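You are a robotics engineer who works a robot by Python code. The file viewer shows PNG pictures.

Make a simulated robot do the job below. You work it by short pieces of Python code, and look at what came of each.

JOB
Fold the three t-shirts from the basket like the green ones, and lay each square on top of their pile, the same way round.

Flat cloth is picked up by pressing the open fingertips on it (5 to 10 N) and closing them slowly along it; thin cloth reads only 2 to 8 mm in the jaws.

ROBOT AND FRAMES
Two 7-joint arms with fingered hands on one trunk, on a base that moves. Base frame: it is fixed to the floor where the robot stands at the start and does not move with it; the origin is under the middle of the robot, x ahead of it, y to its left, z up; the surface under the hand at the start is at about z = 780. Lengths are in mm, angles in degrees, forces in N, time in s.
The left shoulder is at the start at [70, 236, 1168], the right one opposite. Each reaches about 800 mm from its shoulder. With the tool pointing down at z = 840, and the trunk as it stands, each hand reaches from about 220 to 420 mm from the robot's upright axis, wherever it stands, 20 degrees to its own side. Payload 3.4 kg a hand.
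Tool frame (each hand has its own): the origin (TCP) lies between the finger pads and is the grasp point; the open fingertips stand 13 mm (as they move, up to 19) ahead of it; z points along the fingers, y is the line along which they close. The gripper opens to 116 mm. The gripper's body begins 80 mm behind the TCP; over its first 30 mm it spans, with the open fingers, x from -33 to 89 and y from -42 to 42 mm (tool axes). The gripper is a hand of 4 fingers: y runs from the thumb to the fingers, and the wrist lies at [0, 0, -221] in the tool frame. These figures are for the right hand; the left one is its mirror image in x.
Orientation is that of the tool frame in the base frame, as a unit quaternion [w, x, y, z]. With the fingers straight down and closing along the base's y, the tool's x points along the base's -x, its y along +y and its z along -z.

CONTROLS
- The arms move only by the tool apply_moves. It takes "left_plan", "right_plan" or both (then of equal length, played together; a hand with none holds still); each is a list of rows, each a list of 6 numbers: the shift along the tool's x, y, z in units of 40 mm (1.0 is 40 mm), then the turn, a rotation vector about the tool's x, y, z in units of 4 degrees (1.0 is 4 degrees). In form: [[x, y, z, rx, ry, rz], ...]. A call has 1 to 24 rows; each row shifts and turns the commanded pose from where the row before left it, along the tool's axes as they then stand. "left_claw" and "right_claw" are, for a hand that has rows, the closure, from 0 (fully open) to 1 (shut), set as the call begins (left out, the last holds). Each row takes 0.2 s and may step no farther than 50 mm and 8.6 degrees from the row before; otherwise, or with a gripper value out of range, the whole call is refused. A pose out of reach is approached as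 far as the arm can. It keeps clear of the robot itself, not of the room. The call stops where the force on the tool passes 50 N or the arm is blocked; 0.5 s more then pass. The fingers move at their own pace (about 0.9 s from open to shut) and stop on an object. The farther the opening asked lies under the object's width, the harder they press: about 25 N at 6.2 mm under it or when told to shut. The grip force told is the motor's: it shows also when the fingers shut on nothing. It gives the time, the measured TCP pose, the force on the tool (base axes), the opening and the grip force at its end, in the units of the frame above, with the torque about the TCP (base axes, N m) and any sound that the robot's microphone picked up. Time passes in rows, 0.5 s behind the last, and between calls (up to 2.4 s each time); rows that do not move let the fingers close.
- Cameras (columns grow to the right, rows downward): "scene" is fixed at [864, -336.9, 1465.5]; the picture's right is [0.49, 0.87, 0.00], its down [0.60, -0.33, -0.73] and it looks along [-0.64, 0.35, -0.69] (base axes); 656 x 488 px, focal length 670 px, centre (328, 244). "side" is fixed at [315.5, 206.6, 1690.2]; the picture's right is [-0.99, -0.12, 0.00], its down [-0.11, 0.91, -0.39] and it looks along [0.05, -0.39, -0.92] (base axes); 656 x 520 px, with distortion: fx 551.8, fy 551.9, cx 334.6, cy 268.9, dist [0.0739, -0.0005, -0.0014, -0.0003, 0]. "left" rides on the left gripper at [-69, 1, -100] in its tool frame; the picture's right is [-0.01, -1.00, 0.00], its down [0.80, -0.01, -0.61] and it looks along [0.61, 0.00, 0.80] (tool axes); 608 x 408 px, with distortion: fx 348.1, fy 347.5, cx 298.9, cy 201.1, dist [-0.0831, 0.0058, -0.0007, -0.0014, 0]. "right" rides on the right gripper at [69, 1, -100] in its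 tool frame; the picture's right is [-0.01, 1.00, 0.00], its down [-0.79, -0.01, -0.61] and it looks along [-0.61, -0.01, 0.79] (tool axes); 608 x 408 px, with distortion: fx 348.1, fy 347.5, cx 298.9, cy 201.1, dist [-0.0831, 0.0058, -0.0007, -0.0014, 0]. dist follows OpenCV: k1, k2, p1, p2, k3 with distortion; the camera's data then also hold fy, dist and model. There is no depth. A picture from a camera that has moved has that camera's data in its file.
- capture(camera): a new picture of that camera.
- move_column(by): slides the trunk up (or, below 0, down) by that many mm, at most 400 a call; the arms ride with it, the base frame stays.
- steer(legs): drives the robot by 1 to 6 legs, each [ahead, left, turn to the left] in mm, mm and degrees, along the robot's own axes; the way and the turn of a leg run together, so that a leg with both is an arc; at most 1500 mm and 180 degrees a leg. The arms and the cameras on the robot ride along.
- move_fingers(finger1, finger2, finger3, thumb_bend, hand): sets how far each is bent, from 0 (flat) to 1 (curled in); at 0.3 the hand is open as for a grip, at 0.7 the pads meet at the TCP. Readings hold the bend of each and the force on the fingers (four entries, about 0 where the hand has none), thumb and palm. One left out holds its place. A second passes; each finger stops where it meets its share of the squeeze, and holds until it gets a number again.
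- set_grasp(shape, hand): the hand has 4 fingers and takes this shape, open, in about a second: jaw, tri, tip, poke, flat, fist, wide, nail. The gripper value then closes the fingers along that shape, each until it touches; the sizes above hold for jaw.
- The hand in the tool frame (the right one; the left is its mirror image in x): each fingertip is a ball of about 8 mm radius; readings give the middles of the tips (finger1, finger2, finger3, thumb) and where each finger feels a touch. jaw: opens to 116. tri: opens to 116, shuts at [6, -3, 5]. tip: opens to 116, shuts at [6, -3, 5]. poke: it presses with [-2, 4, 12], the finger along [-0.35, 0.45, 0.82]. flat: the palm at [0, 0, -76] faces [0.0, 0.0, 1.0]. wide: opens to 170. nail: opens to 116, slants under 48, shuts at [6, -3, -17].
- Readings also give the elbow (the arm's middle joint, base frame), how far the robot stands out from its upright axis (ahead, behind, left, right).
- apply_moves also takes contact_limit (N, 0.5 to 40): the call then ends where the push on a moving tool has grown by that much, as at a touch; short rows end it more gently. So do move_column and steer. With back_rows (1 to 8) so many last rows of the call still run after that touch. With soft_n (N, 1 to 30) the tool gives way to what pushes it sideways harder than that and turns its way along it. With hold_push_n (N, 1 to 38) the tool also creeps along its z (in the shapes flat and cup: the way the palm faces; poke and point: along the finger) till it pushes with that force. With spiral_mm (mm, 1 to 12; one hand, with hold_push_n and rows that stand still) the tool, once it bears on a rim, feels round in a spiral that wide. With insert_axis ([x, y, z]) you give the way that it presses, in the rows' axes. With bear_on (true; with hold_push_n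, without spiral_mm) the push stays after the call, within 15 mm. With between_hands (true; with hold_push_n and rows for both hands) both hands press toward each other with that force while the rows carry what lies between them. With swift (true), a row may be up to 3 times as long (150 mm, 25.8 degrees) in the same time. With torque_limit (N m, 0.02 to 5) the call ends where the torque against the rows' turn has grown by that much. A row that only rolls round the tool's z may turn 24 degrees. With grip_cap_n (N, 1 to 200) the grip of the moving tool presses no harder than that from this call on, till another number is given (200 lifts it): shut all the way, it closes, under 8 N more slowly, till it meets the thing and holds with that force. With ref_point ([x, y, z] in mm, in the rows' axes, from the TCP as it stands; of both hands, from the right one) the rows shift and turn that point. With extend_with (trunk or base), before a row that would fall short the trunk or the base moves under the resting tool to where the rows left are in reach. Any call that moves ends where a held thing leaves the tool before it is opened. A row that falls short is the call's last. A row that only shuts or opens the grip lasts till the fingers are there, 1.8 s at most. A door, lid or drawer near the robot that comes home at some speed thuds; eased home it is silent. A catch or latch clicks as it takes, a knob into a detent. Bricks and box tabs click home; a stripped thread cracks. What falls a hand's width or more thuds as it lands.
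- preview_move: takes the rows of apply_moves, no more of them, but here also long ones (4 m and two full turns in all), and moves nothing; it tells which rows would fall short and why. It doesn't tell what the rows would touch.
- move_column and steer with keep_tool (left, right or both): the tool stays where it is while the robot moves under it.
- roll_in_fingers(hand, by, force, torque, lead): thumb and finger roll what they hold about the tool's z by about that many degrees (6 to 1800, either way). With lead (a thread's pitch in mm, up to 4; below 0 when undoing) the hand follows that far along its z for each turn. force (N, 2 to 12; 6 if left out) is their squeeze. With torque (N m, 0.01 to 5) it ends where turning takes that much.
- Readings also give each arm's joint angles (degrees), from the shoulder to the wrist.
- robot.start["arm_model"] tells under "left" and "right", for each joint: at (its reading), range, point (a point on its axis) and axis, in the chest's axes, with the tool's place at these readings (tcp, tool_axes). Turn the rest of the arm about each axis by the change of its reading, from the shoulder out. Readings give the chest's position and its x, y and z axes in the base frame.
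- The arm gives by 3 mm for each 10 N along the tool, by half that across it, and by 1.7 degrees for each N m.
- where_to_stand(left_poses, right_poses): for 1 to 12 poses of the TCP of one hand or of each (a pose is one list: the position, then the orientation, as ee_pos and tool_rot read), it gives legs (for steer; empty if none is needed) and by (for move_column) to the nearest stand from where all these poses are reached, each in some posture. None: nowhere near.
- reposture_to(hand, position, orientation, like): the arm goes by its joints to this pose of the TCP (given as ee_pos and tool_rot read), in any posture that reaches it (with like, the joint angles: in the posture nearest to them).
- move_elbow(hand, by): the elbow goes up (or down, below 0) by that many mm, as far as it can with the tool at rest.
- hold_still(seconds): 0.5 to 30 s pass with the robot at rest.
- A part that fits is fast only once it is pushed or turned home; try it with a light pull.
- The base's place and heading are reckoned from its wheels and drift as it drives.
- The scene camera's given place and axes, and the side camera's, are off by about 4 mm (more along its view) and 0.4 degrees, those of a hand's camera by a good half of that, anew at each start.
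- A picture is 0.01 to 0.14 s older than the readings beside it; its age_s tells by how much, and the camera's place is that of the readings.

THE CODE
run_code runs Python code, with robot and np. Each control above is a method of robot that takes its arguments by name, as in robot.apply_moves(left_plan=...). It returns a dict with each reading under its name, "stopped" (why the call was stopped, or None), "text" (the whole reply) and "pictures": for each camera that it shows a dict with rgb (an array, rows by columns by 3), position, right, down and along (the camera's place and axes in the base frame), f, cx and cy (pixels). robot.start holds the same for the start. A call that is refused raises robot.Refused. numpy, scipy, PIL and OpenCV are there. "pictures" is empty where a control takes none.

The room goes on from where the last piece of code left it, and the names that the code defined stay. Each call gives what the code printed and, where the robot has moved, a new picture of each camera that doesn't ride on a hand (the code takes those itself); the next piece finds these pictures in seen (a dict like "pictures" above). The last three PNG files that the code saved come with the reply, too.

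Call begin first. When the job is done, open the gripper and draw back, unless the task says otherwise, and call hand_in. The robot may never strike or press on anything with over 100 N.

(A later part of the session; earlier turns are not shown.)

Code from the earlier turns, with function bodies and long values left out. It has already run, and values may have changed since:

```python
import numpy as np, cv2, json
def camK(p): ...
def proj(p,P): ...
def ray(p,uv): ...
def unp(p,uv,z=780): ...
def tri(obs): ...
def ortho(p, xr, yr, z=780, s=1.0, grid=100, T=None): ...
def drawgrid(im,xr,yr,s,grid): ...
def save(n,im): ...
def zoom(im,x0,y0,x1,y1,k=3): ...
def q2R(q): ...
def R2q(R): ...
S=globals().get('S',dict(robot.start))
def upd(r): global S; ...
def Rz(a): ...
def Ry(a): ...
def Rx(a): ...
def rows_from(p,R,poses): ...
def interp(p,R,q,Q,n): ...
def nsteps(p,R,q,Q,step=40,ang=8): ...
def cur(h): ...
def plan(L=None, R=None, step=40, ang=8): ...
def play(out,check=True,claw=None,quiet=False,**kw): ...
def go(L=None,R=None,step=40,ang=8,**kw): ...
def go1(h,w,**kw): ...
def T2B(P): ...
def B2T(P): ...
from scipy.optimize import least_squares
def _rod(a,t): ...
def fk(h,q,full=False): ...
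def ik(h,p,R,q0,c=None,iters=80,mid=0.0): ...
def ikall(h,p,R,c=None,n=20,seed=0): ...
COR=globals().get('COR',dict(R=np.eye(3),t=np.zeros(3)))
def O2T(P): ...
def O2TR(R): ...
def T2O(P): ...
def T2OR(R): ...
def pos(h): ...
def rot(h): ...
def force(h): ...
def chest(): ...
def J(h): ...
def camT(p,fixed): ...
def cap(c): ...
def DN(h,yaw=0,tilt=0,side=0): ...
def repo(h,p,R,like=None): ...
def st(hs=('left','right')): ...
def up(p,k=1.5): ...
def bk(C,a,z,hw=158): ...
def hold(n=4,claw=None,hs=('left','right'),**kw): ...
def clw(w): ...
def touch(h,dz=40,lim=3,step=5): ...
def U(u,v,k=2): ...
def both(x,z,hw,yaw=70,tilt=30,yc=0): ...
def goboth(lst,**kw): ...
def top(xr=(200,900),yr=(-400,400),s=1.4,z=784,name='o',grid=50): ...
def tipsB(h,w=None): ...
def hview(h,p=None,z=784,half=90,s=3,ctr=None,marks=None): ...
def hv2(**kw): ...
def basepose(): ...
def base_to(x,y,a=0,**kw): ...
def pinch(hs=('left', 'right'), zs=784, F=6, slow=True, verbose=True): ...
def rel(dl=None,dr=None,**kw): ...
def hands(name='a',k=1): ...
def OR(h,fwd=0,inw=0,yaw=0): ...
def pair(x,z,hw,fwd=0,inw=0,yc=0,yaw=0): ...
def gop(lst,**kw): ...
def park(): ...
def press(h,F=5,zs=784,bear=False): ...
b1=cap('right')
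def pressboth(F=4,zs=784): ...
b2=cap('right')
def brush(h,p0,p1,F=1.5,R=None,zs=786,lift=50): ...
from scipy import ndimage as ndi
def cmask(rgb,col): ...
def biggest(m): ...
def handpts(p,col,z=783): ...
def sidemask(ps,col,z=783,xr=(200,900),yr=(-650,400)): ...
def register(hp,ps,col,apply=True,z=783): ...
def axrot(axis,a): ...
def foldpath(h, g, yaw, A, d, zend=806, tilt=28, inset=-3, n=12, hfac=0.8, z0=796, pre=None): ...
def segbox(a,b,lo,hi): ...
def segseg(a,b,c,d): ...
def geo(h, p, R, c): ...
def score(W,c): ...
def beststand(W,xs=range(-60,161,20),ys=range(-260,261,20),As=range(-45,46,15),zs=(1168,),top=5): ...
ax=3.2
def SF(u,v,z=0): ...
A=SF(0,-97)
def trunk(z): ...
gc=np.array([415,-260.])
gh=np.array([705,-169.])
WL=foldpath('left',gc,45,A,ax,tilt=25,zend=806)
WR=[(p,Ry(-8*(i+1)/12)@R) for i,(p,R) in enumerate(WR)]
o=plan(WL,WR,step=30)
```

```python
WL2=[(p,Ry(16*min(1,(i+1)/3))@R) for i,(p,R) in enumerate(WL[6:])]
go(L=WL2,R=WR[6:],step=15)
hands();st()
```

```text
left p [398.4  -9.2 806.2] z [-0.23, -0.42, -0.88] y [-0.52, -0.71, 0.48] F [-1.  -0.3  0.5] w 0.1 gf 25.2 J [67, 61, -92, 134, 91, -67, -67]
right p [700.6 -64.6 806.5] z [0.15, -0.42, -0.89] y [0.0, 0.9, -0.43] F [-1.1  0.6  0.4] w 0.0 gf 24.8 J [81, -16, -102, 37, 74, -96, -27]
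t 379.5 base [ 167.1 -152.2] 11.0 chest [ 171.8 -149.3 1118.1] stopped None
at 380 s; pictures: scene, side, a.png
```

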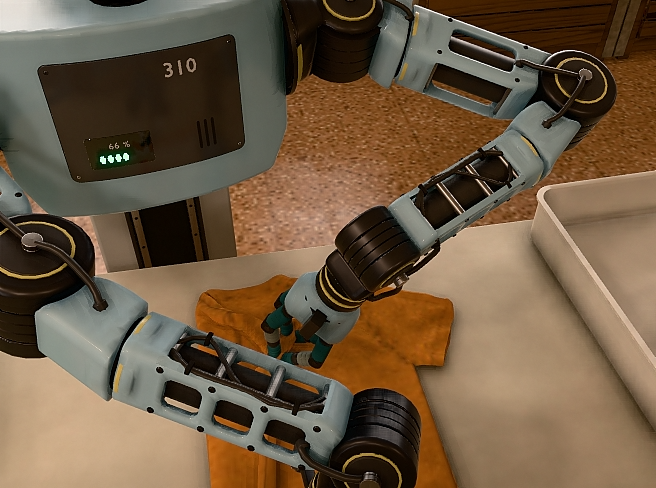

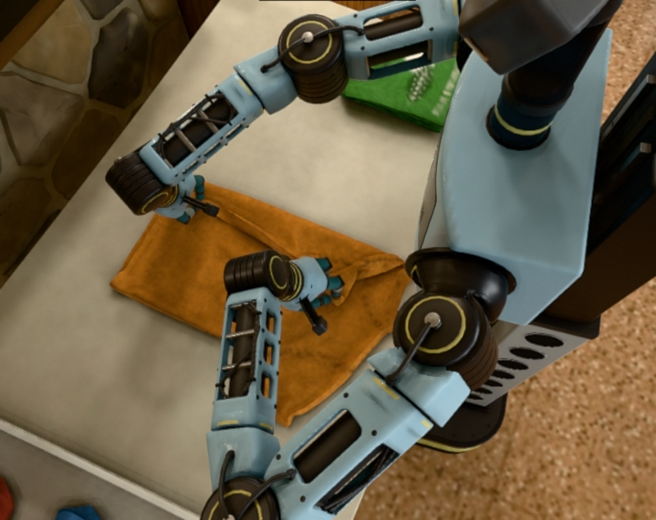

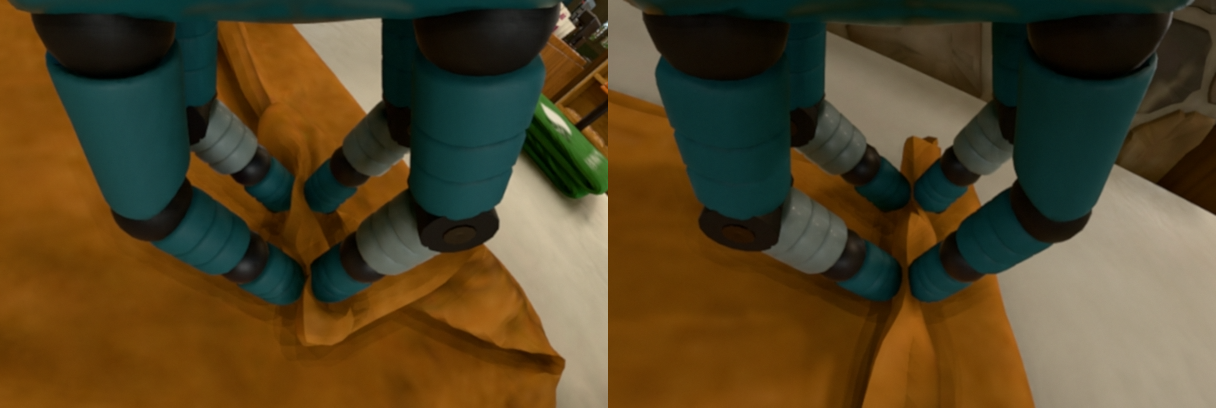

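```python
def topl(lines=(),xr=(200,800),yr=(-330,300),s=1.7,z=786,name='o',ps=None):
    ps=cap('side') if ps is None else ps
    im=ortho(ps,xr,yr,z=z,s=s,grid=50)
    for a,b in lines:
        cv2.line(im,(int((yr[1]-a[1])*s),int((xr[1]-a[0])*s)),(int((yr[1]-b[1])*s),int((xr[1]-b[0])*s)),(255,0,255),1)
    save(name,im);return ps
def guides(): return [(SF(-20,v),SF(510,v)) for v in (-95,0,95)]
ps=topl(guides())
```

```text
at 380 s; pictures: o.png
```

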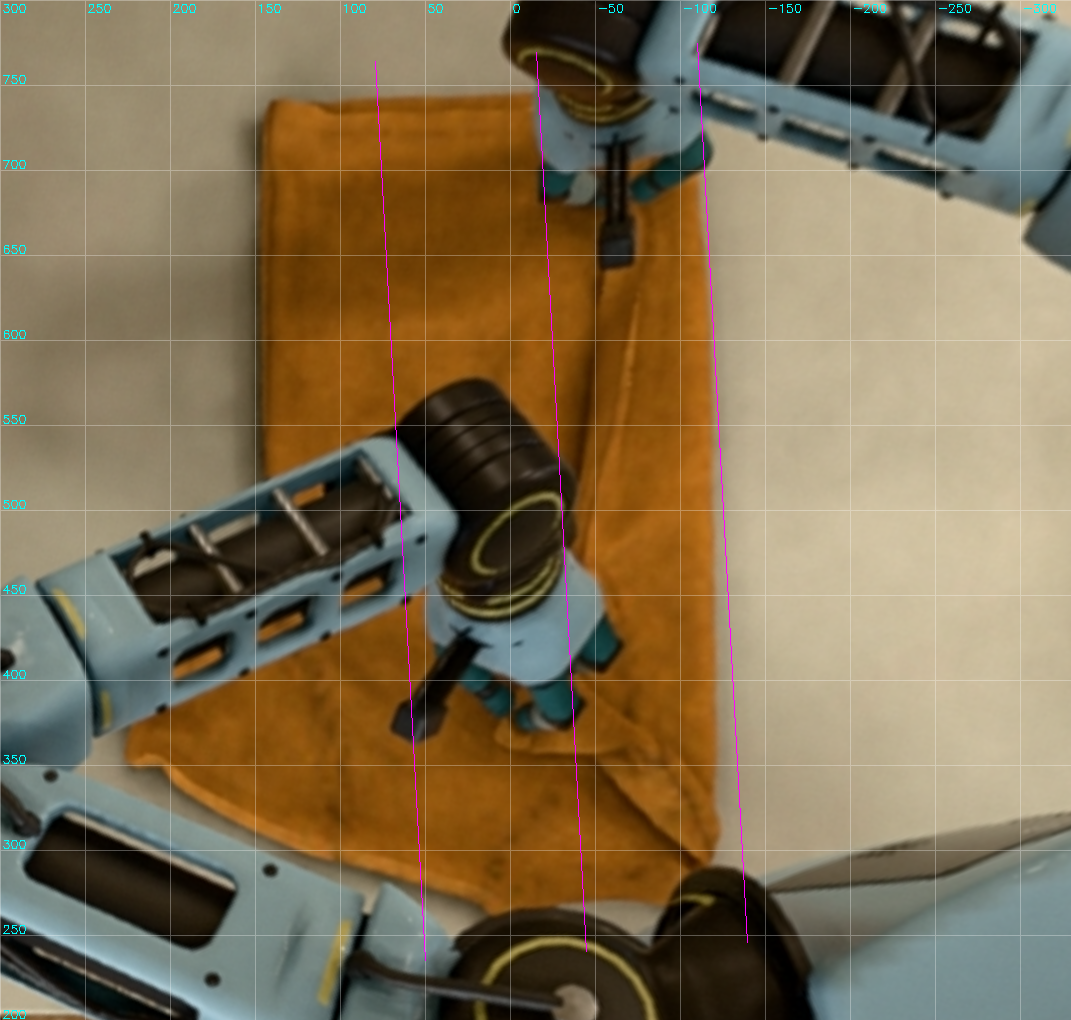

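```python
go(L=WL2[::-1][1:]+[WL[5],WL[4]],R=WR[6:][::-1][1:]+[WR[5],WR[4]],step=15)
def shifted(W,d,n0=0):
    n=len(W);return [(p+np.array(d)*min(1,(i+1)/(n*0.6)),R) for i,(p,R) in enumerate(W)]
WL3=shifted([WL[5]]+WL2,[-4,-27,0]);WR3=shifted(WR[5:],[0,-22,0])
go(L=WL3,R=WR3,step=12)
ps=topl(guides());st()
```

```text
left p [397.3 -35.9 805.2] z [-0.23, -0.42, -0.88] y [-0.51, -0.71, 0.48] F [0.1 0.  0.1] w 0.1 gf 25.1 J [66, 56, -93, 134, 88, -65, -61]
right p [698.7 -89.3 803.1] z [0.15, -0.43, -0.89] y [0.0, 0.9, -0.43] F [0.3 0.2 0.4] w 0.0 gf 24.8 J [82, -8, -103, 50, 74, -96, -22]
t 389.5 base [ 167.1 -152.2] 11.0 chest [ 173.9 -148.6 1121.5] stopped None
at 390 s; pictures: scene, side, o.png
```

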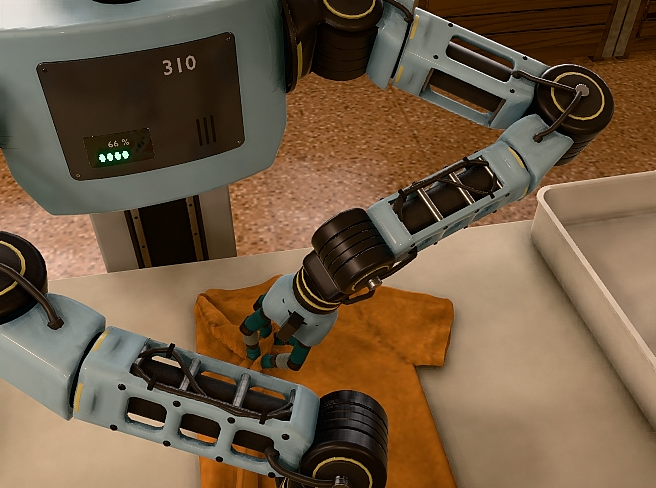

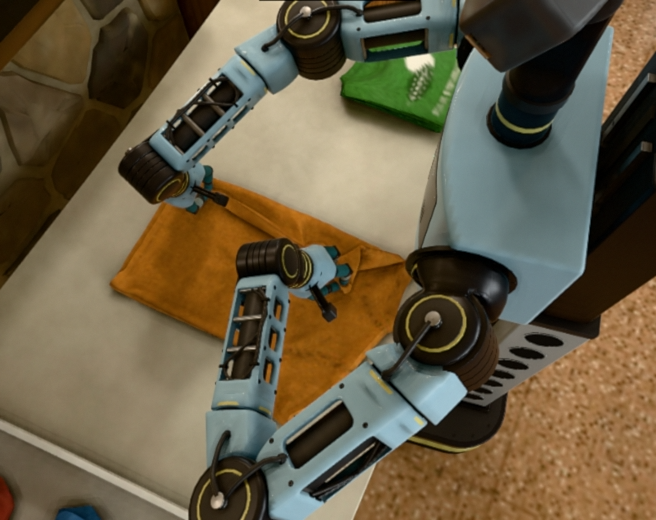

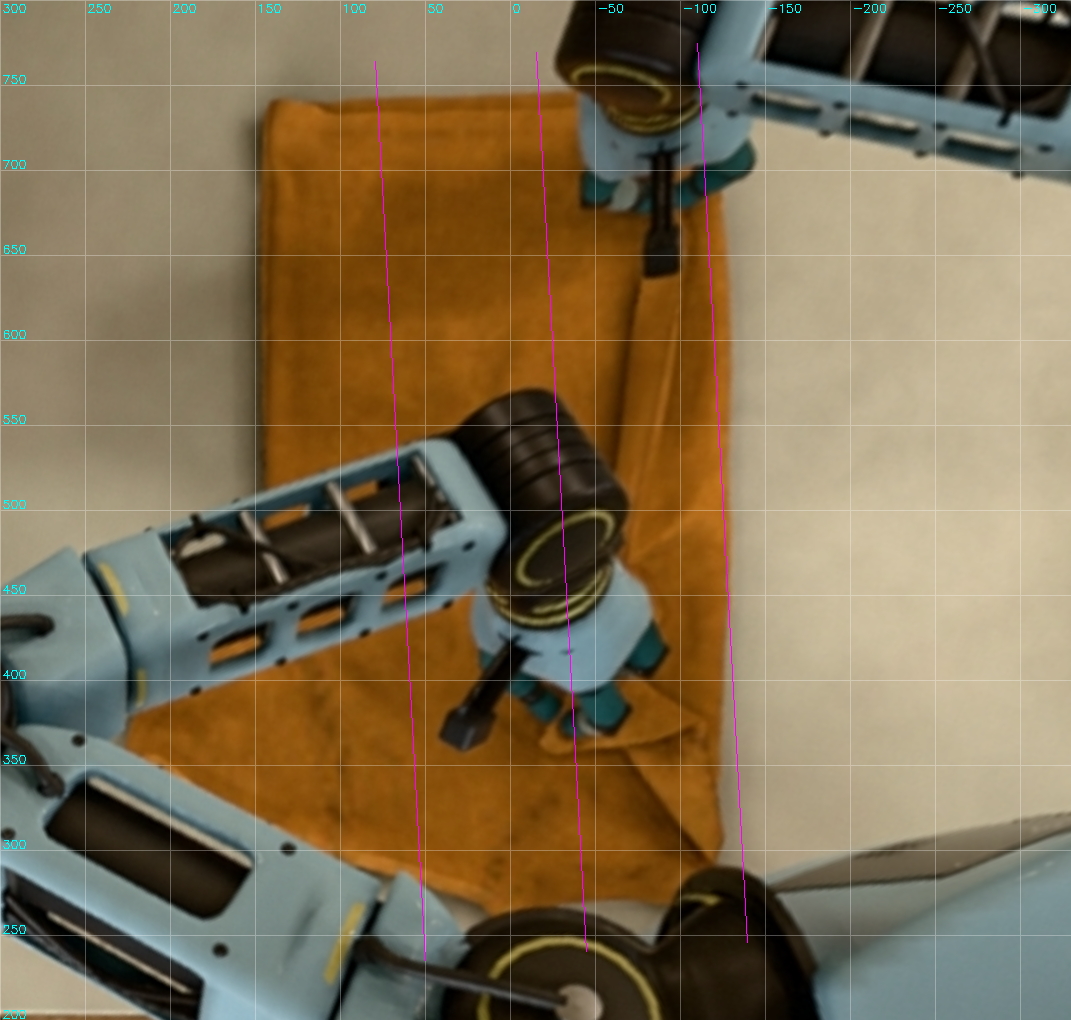

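```python
hold(4,clw(28))
rel([-10,22,6],[0,20,6],step=8)
rel([-5,15,50],[0,10,50],step=15)
go(L=([480,100,960],DN('left',-20)),R=([620,-250,960],DN('right',10)))
base_to(50,-20,0);trunk(1168)
park();ps=topl(guides())
```

```text
at 405 s; pictures: scene, side, o.png
```

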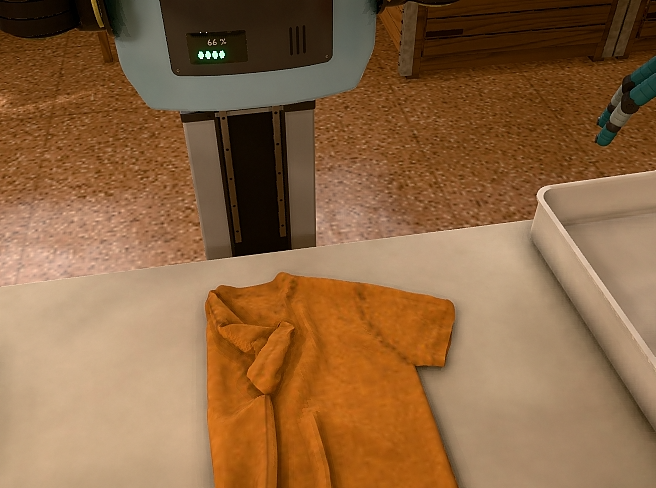

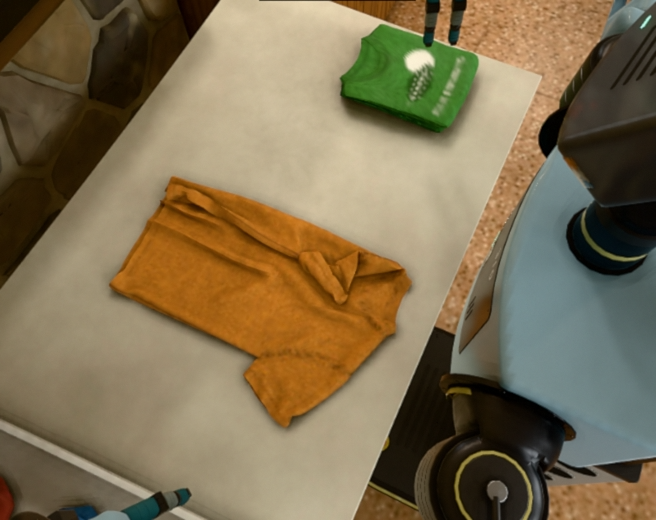

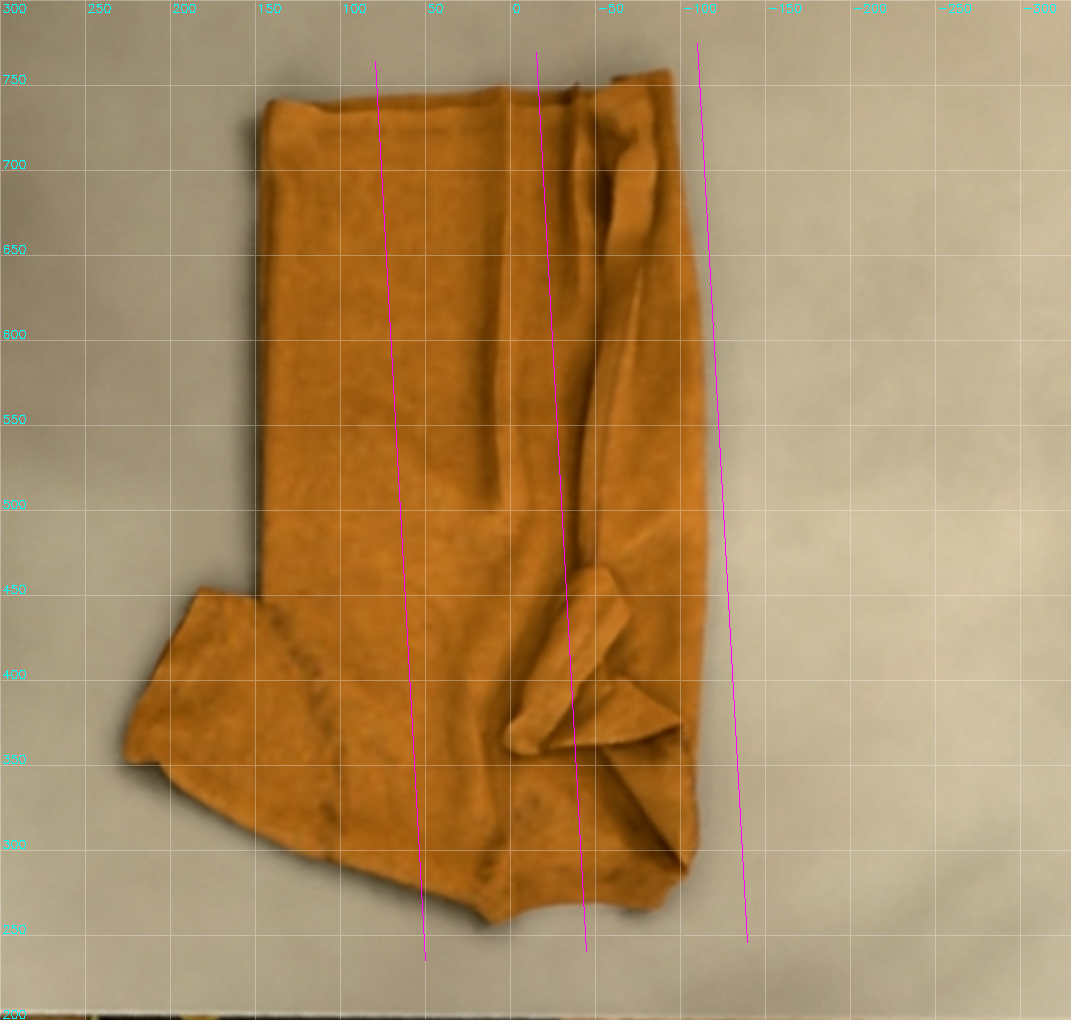

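```python
go(L=([480,200,980],DN('left',-70)),R=([480,-250,980],DN('right',10)),claw=1.0)
base_to(150,-40)
go(L=([660,110,860],DN('left',-70)))
press('left',6,bear=True)
print(brush('right',(690,-15),(680,-215),R=Ry(-5)@DN('right',3,0),F=1.5))
rel([0,0,50],None,step=20)
go(L=([500,110,860],DN('left',-80)))
press('left',6,bear=True)
print(brush('right',(530,-15),(520,-215),R=DN('right',3,0),F=1.5))
rel([0,0,50],None,step=20)
go(L=([520,200,980],DN('left',-70)),R=([520,-250,980],DN('right',10)))
base_to(20,-20)
park();ps=topl(guides())
```

```text
off right 6.3
(np.float64(803.7), np.float64(795.4))
(np.float64(802.0), np.float64(795.2))
at 452 s; pictures: scene, side, o.png
```

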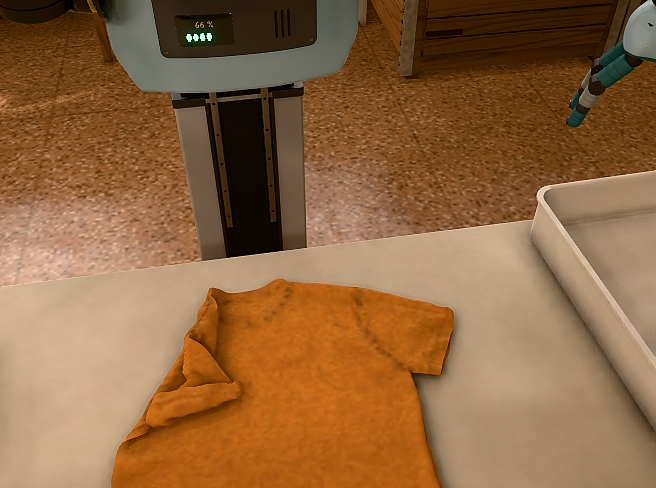

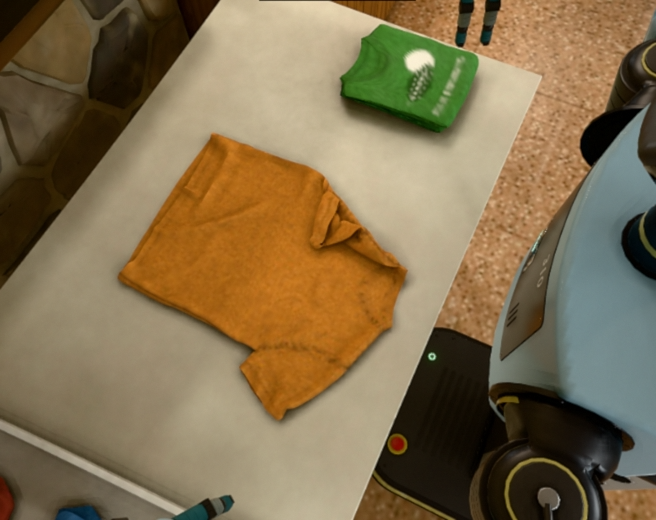

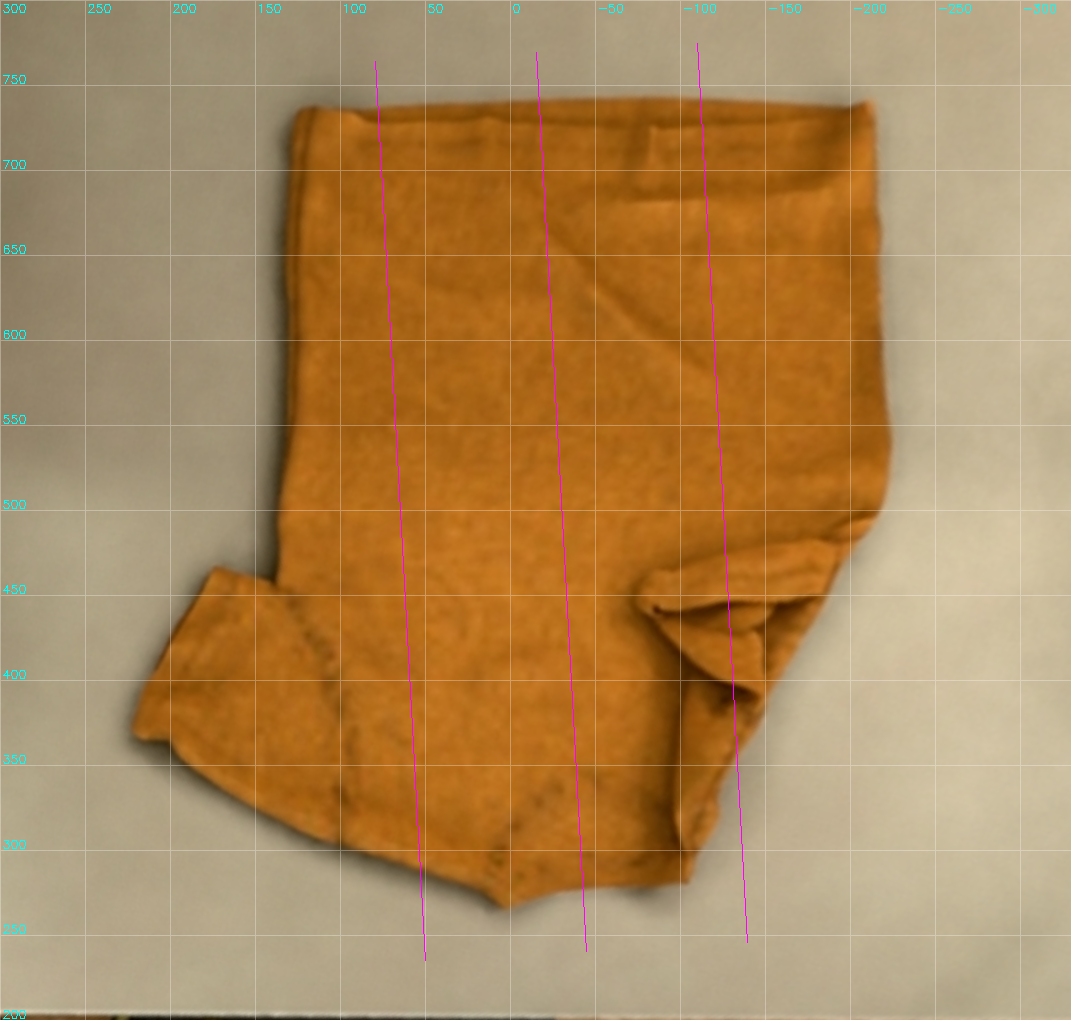

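```python
go(L=[([450,230,950],DN('left',-80)),([420,100,860],DN('left',-90))],R=[([450,-230,950],DN('right',10)),([420,-60,880],DN('right',0))],claw=1.0)
press('left',10,bear=True)
print(brush('right',(425,-45),(410,-320),R=DN('right',0,0),F=1.0))
rel([0,0,50],None,step=20)
go(L=([450,230,980],DN('left',-70)),R=([450,-280,980],DN('right',10)))
park();ps=topl(guides())
```

```text
(np.float64(801.9), np.float64(797.8))
at 477 s; pictures: scene, side, o.png
```

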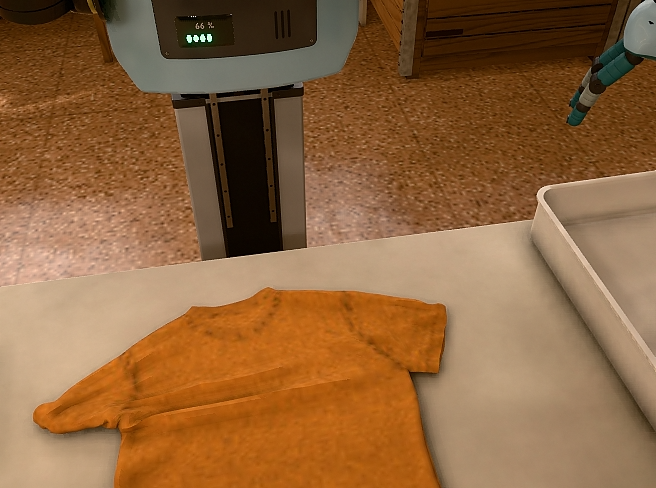

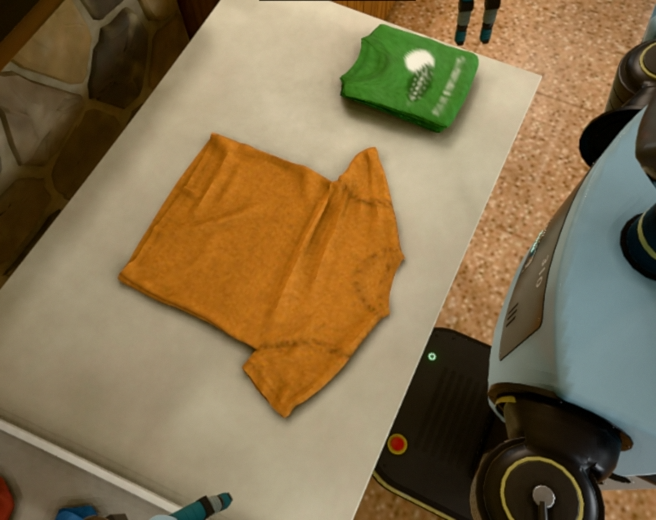

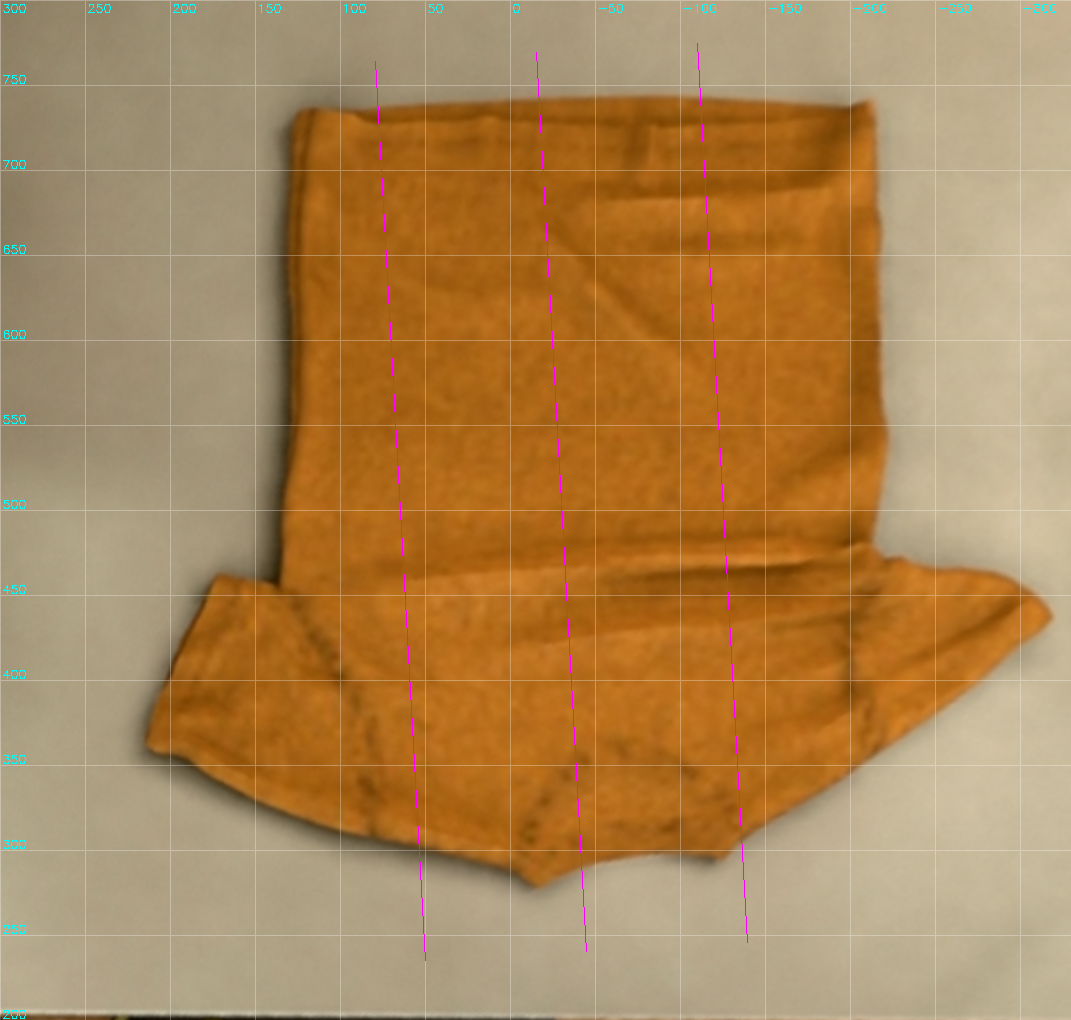

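```python
go(L=[([450,200,950],DN('left',-80)),([345,65,860],OR('left',0,0,5))],R=[([450,-250,950],DN('right',70)),([385,-185,860],OR('right',0,0,5))],claw=1.0)
pressboth(2)
rel([-40,12,0],[-80,12,0],step=6,hold_push_n=2)
rel([0,0,60],[0,0,60],step=20)
go(L=([450,230,980],DN('left',-70)),R=([400,-280,880],DN('right',90,10)),claw=0)
b=cap('right');save('a',up(b,1.8))
park();ps=topl(guides())
```

```text
off left 6.5
at 496 s; pictures: scene, side, a.png, o.png
```

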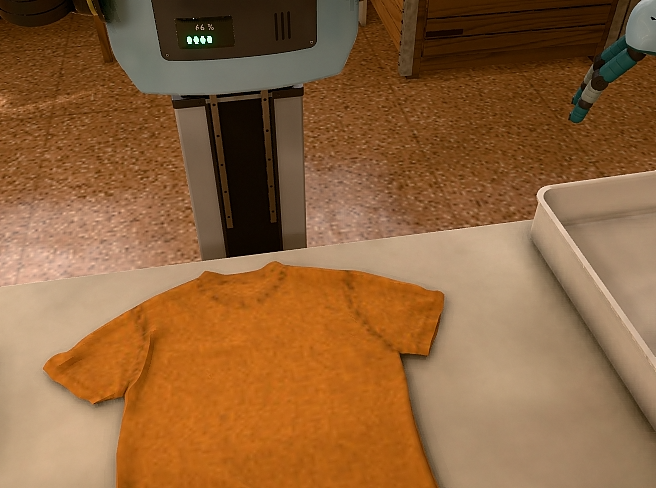

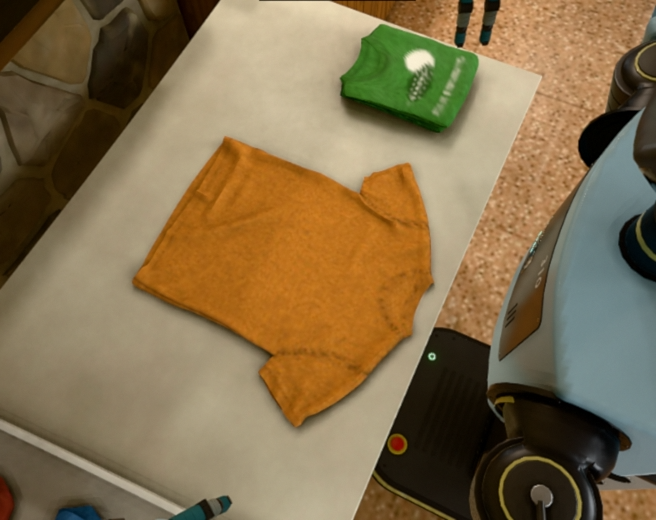

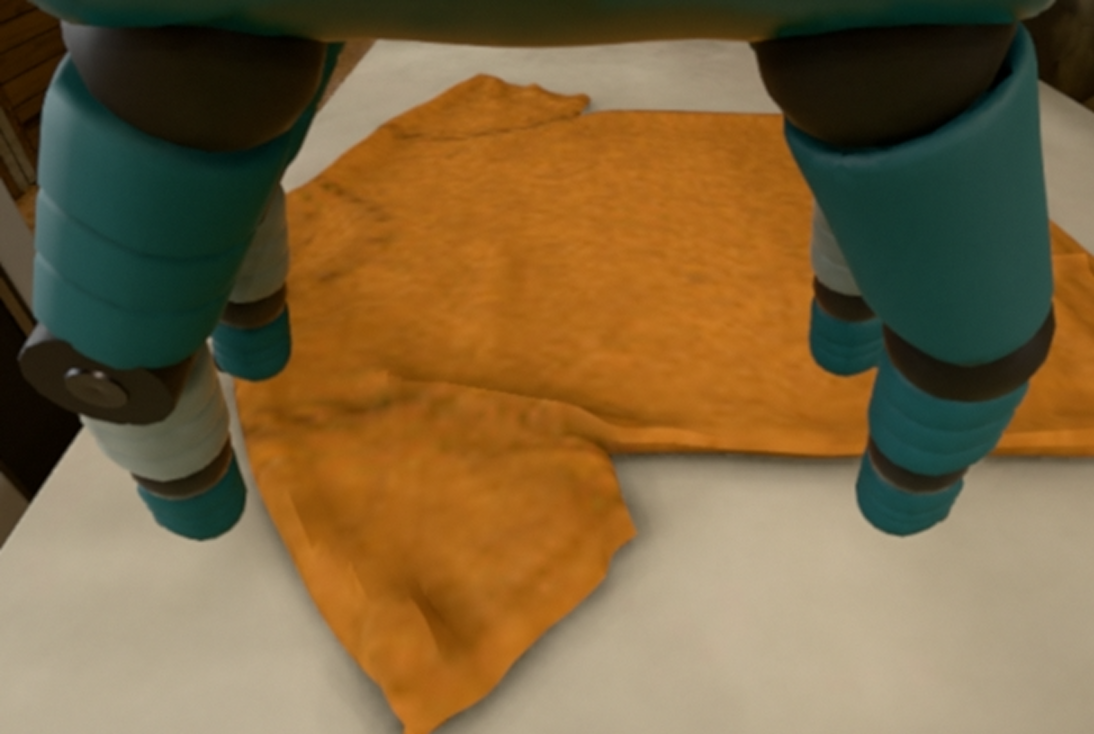

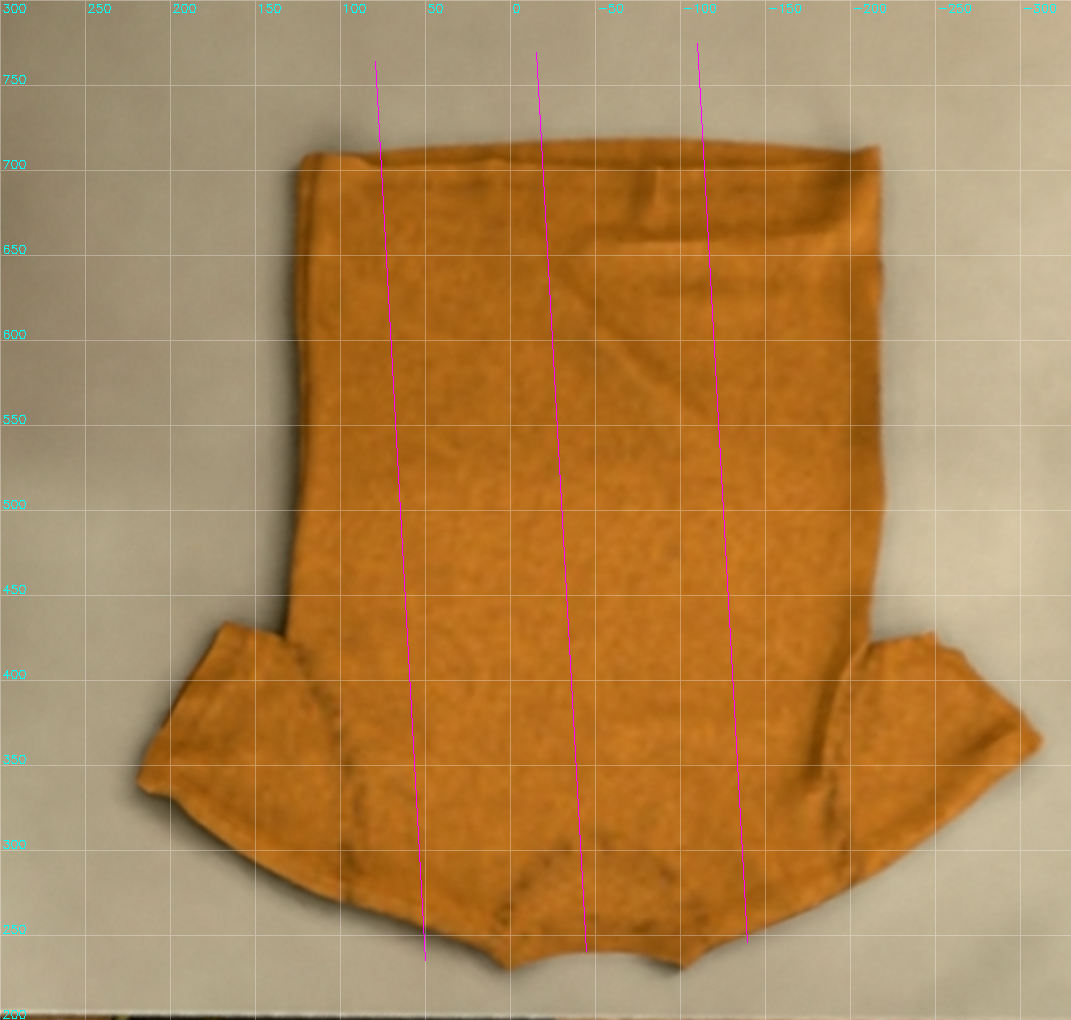

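```python
for b in (0.7,0.6,0.55,0.5,0.45,0.75,0.8):
    r=upd(robot.move_fingers(finger1=0.7,finger2=0.7,finger3=b,thumb_bend=b,hand='right'))
    print(b,S['right_fingertips'],S['right_grip_width'],S['right_finger_force'],S['t'])
for w in (12,20,30):
    hold(3,clw(w),hs=['right']);print(w,S['right_bend'],S['right_fingertips'])
hold(3,0,hs=['right'])
```

```text
0.7 [[19.5, 15.4, 8.2], [-19.0, 18.3, 7.1], [-19.3, -17.6, 7.8], [18.6, -8.2, 5.2]] 9.6 0.1 497.3
0.6 [[19.1, 8.0, 4.5], [-19.2, 8.4, 4.1], [-18.7, -22.1, 4.7], [18.8, -21.9, 5.5]] 15.2 0.1 498.4
0.55 [[19.1, 8.0, 4.5], [-19.2, 8.4, 4.1], [-19.2, -29.1, 5.4], [18.6, -30.5, 5.8]] 23.2 0.0 499.3
0.5 [[19.1, 8.0, 4.5], [-19.2, 8.4, 4.1], [-19.2, -37.4, 5.0], [19.5, -37.3, 4.6]] 29.8 0.0 500.2
0.45 [[19.1, 8.0, 4.5], [-19.2, 8.4, 4.1], [-18.7, -43.2, 5.1], [18.7, -43.6, 4.1]] 36.2 0.1 501.1
0.75 [[19.4, 10.2, 5.2], [-19.1, 8.8, 5.5], [-19.1, -3.7, 0.7], [18.7, -2.8, 3.3]] 0.0 0.1 502.5
0.8 [[19.2, 11.8, 5.9], [-18.9, 11.9, 5.8], [-19.3, 4.4, -4.9], [18.4, 1.0, -0.8]] 0.0 0.2 503.4
12 [0.66, 0.66, 0.66, 0.66] [[18.3, 13.1, 5.4], [-19.5, 14.7, 4.5], [-19.3, -13.6, 4.7], [18.6, -13.2, 5.3]]
20 [0.63, 0.63, 0.63, 0.63] [[19.6, 18.1, 5.0], [-19.3, 18.0, 4.8], [-18.2, -17.3, 4.6], [18.8, -17.8, 5.3]]
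30 [0.6, 0.6, 0.6, 0.6] [[18.6, 23.3, 4.1], [-18.2, 22.6, 5.1], [-18.6, -22.6, 4.0], [18.5, -22.5, 5.0]]
at 508 s; pictures: scene, side
```

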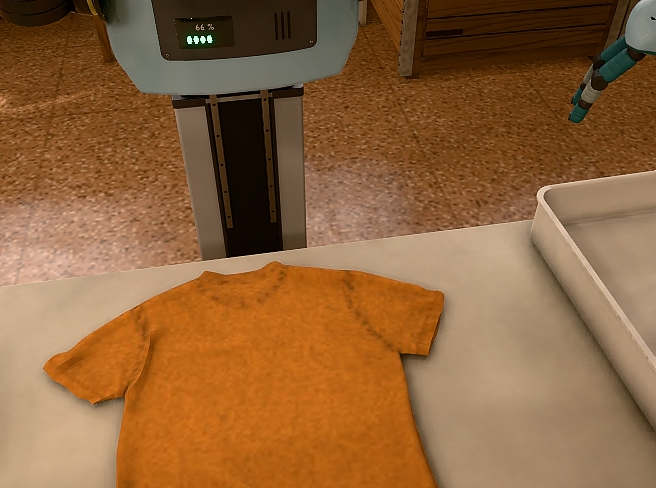

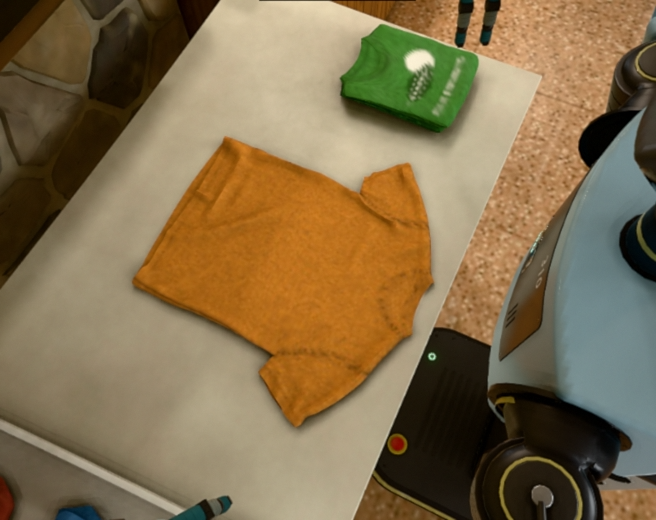

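```python
def setf(h,inner,bo,bi=0.7):
    # inner='f': fingers 1,2 (+y of tool) stand still ; 't': finger3+thumb stand still
    a,b=(bi,bo) if inner=='f' else (bo,bi)
    return upd(robot.move_fingers(finger1=a,finger2=a,finger3=b,thumb_bend=b,hand=h))
go(L=([450,300,1000],DN('left',-30)),R=([450,-280,1000],DN('right',0)))
base_to(140,-100)
go(R=([670,-203,890],DN('right',0)))
b=cap('right');register([b],ps,'orange')
setf('right','f',0.55)
go(R=([675,-203,815],DN('right',0)),step=25)
im0=hview('right',half=60,s=4)
press('right',5)
b0=cap('right');st(['right'])
setf('right','f',0.72)
b1=cap('right');st(['right']);print(S['right_fingertips'])
hold(2,1.0,hs=['right'],grip_cap_n=10)
rel(None,[0,10,35],step=8)
b2=cap('right');st(['right'])
save('a',np.vstack([np.hstack([up(b0,1),up(b1,1)]),np.hstack([up(b2,1),cv2.resize(im0,(608,408))])]))
```

```text
reg [341.82, 96.52, 0.2, 180.67] n 410 med 0.33
PREVIEW: ['right hand would fall short: row 12, 13, 14, 15 (row 12: joint 4 at its end (1 is at the shoulder); short by 12.0 mm and 0.0 degrees; the last pose is in reach with the trunk moved by 100.0 mm; with extend_with the robot looks for a place from which the rows are in reach)']
Traceback (most recent call last):
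  File "code65", line 11, in <module>
    go(R=([675,-203,815],DN('right',0)),step=25)
    ~~^^^^^^^^^^^^^^^^^^^^^^^^^^^^^^^^^^^^^^^^^^
RuntimeError: would fall short
at 516 s; pictures: scene, side
```

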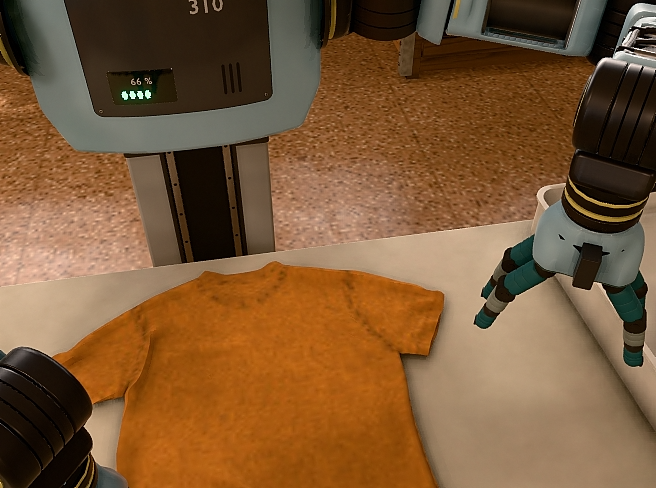

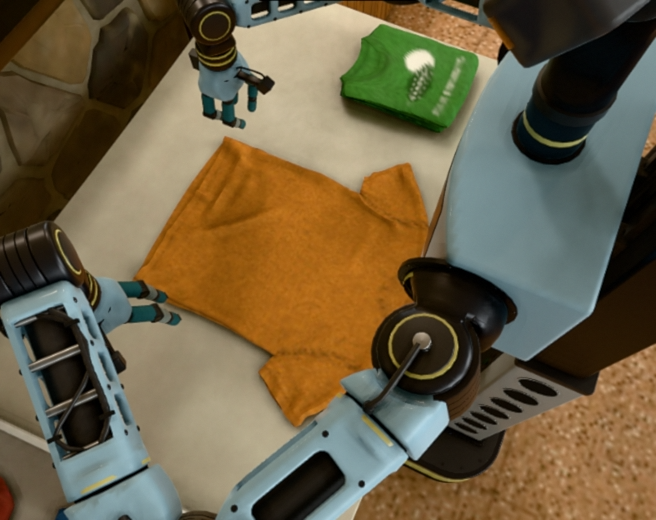

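```python
c=handpts(b,'orange').mean(0);R=Rz(0.2)
COR['t']=R.T@(COR['t']-c-[341.82,96.52,0])+c;COR['R']=R.T@COR['R'];print(COR,pos('right'))
vis2=r'''
def register(hp,ps,col,apply=True,z=783):
    m,xr,yr=sidemask(ps,col,z)
    D=ndi.distance_transform_edt(~m)-ndi.distance_transform_edt(m)
    P=np.vstack([handpts(p,col,z) for p in hp]); c=P.mean(0)
    def f(x):
        Q=(P-c)@Rz(x[2]).T+c+[x[0],x[1],0]
        return np.r_[ndi.map_coordinates(D,[xr[1]-Q[:,0],yr[1]-Q[:,1]],order=1,mode='nearest')+0.7,x[2]*8,x[0]*0.2,x[1]*0.2]
    o=least_squares(f,[0,0,0],loss='soft_l1',f_scale=2,bounds=([-30,-30,-3],[30,30,3]))
    x=o.x;med=float(np.median(np.abs(o.fun)));print('reg',np.round(x,2).tolist(),'n',len(P),'med',round(med,2))
    if apply and med<2 and np.abs(x[:2]).max()<25:
        R=Rz(x[2]);COR['t']=R@(COR['t']-c)+c+[x[0],x[1],0];COR['R']=R@COR['R']
    elif apply: print('NOT applied')
    return x
'''
open('vis.py','a').write(vis2);exec(vis2)
register([b],ps,'orange')
print(pos('right'))
assert abs(pos('right')[0]-670)<20
go(R=([675,-203,860],DN('right',0)),step=25)
save('h',hview('right',half=70,s=4))
```

```text
{'R': array([[ 1.,  0.,  0.],
       [-0.,  1.,  0.],
       [ 0.,  0.,  1.]]), 't': array([ 1.8, -5. ,  0. ])} [ 670.4 -203.3  889.1]
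reg [-2.44, -5.37, -0.25] n 410 med 1.06
[ 667.9 -208.2  889.1]
at 517 s; pictures: scene, side, h.png
```

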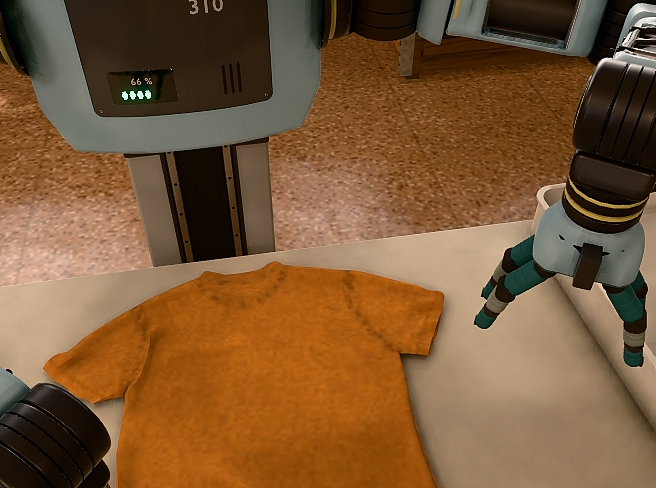

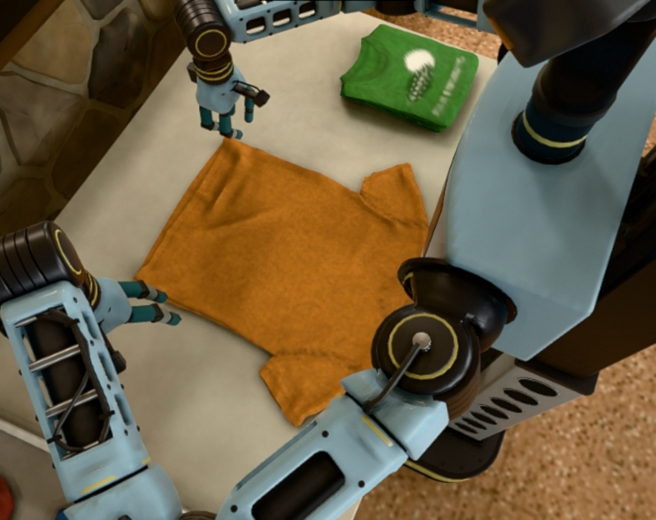

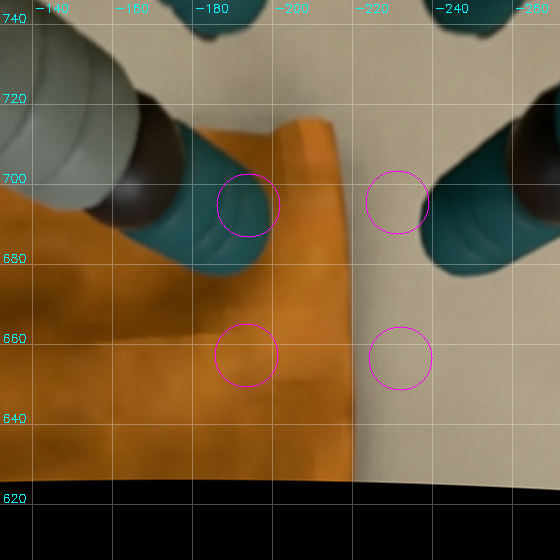

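```python
go(R=([673,-205,815],DN('right',0)),step=25)
press('right',5)
b0=cap('right');st(['right'])
setf('right','f',0.72)
b1=cap('right');st(['right']);print(S['right_fingertips'])
hold(2,1.0,hs=['right'],grip_cap_n=10)
b15=cap('right')
rel(None,[0,10,35],step=8)
b2=cap('right');st(['right'])
save('a',np.vstack([np.hstack([up(b0,1),up(b1,1)]),np.hstack([up(b15,1),up(b2,1)])]))
```

```text
right p [ 672.3 -206.4  795.6] z [0.0, 0.0, -1.0] y [-0.0, 1.0, 0.0] F [0.1 0.2 2.9] w 22.5 gf 0.1 J [63, 24, -77, 73, 66, -84, -42]
t 520.6 base [ 138.5 -100.6] 1.3 chest [ 142.6  -97.5 1170.5] stopped None
right p [ 672.3 -206.4  795.4] z [0.01, 0.01, -1.0] y [-0.0, 1.0, 0.01] F [ 0.7 -0.4  3.9] w 0.9 gf 0.0 J [63, 24, -77, 73, 66, -84, -42]
t 521.6 base [ 138.5 -100.6] 1.3 chest [ 142.3  -97.5 1170.5] stopped None
[[19.0, 8.3, 5.0], [-18.6, 8.0, 5.1], [-19.3, -8.7, 4.1], [18.8, -7.9, 3.8]]
right p [ 670.7 -195.8  828.4] z [0.0, 0.0, -1.0] y [-0.0, 1.0, 0.0] F [ 0.1  0.3 -0.6] w 0.0 gf 9.7 J [66, 23, -76, 76, 68, -88, -40]
t 524.2 base [ 138.5 -100.6] 1.3 chest [ 142.   -97.3 1172. ] stopped None
at 524 s; pictures: scene, side, a.png
```

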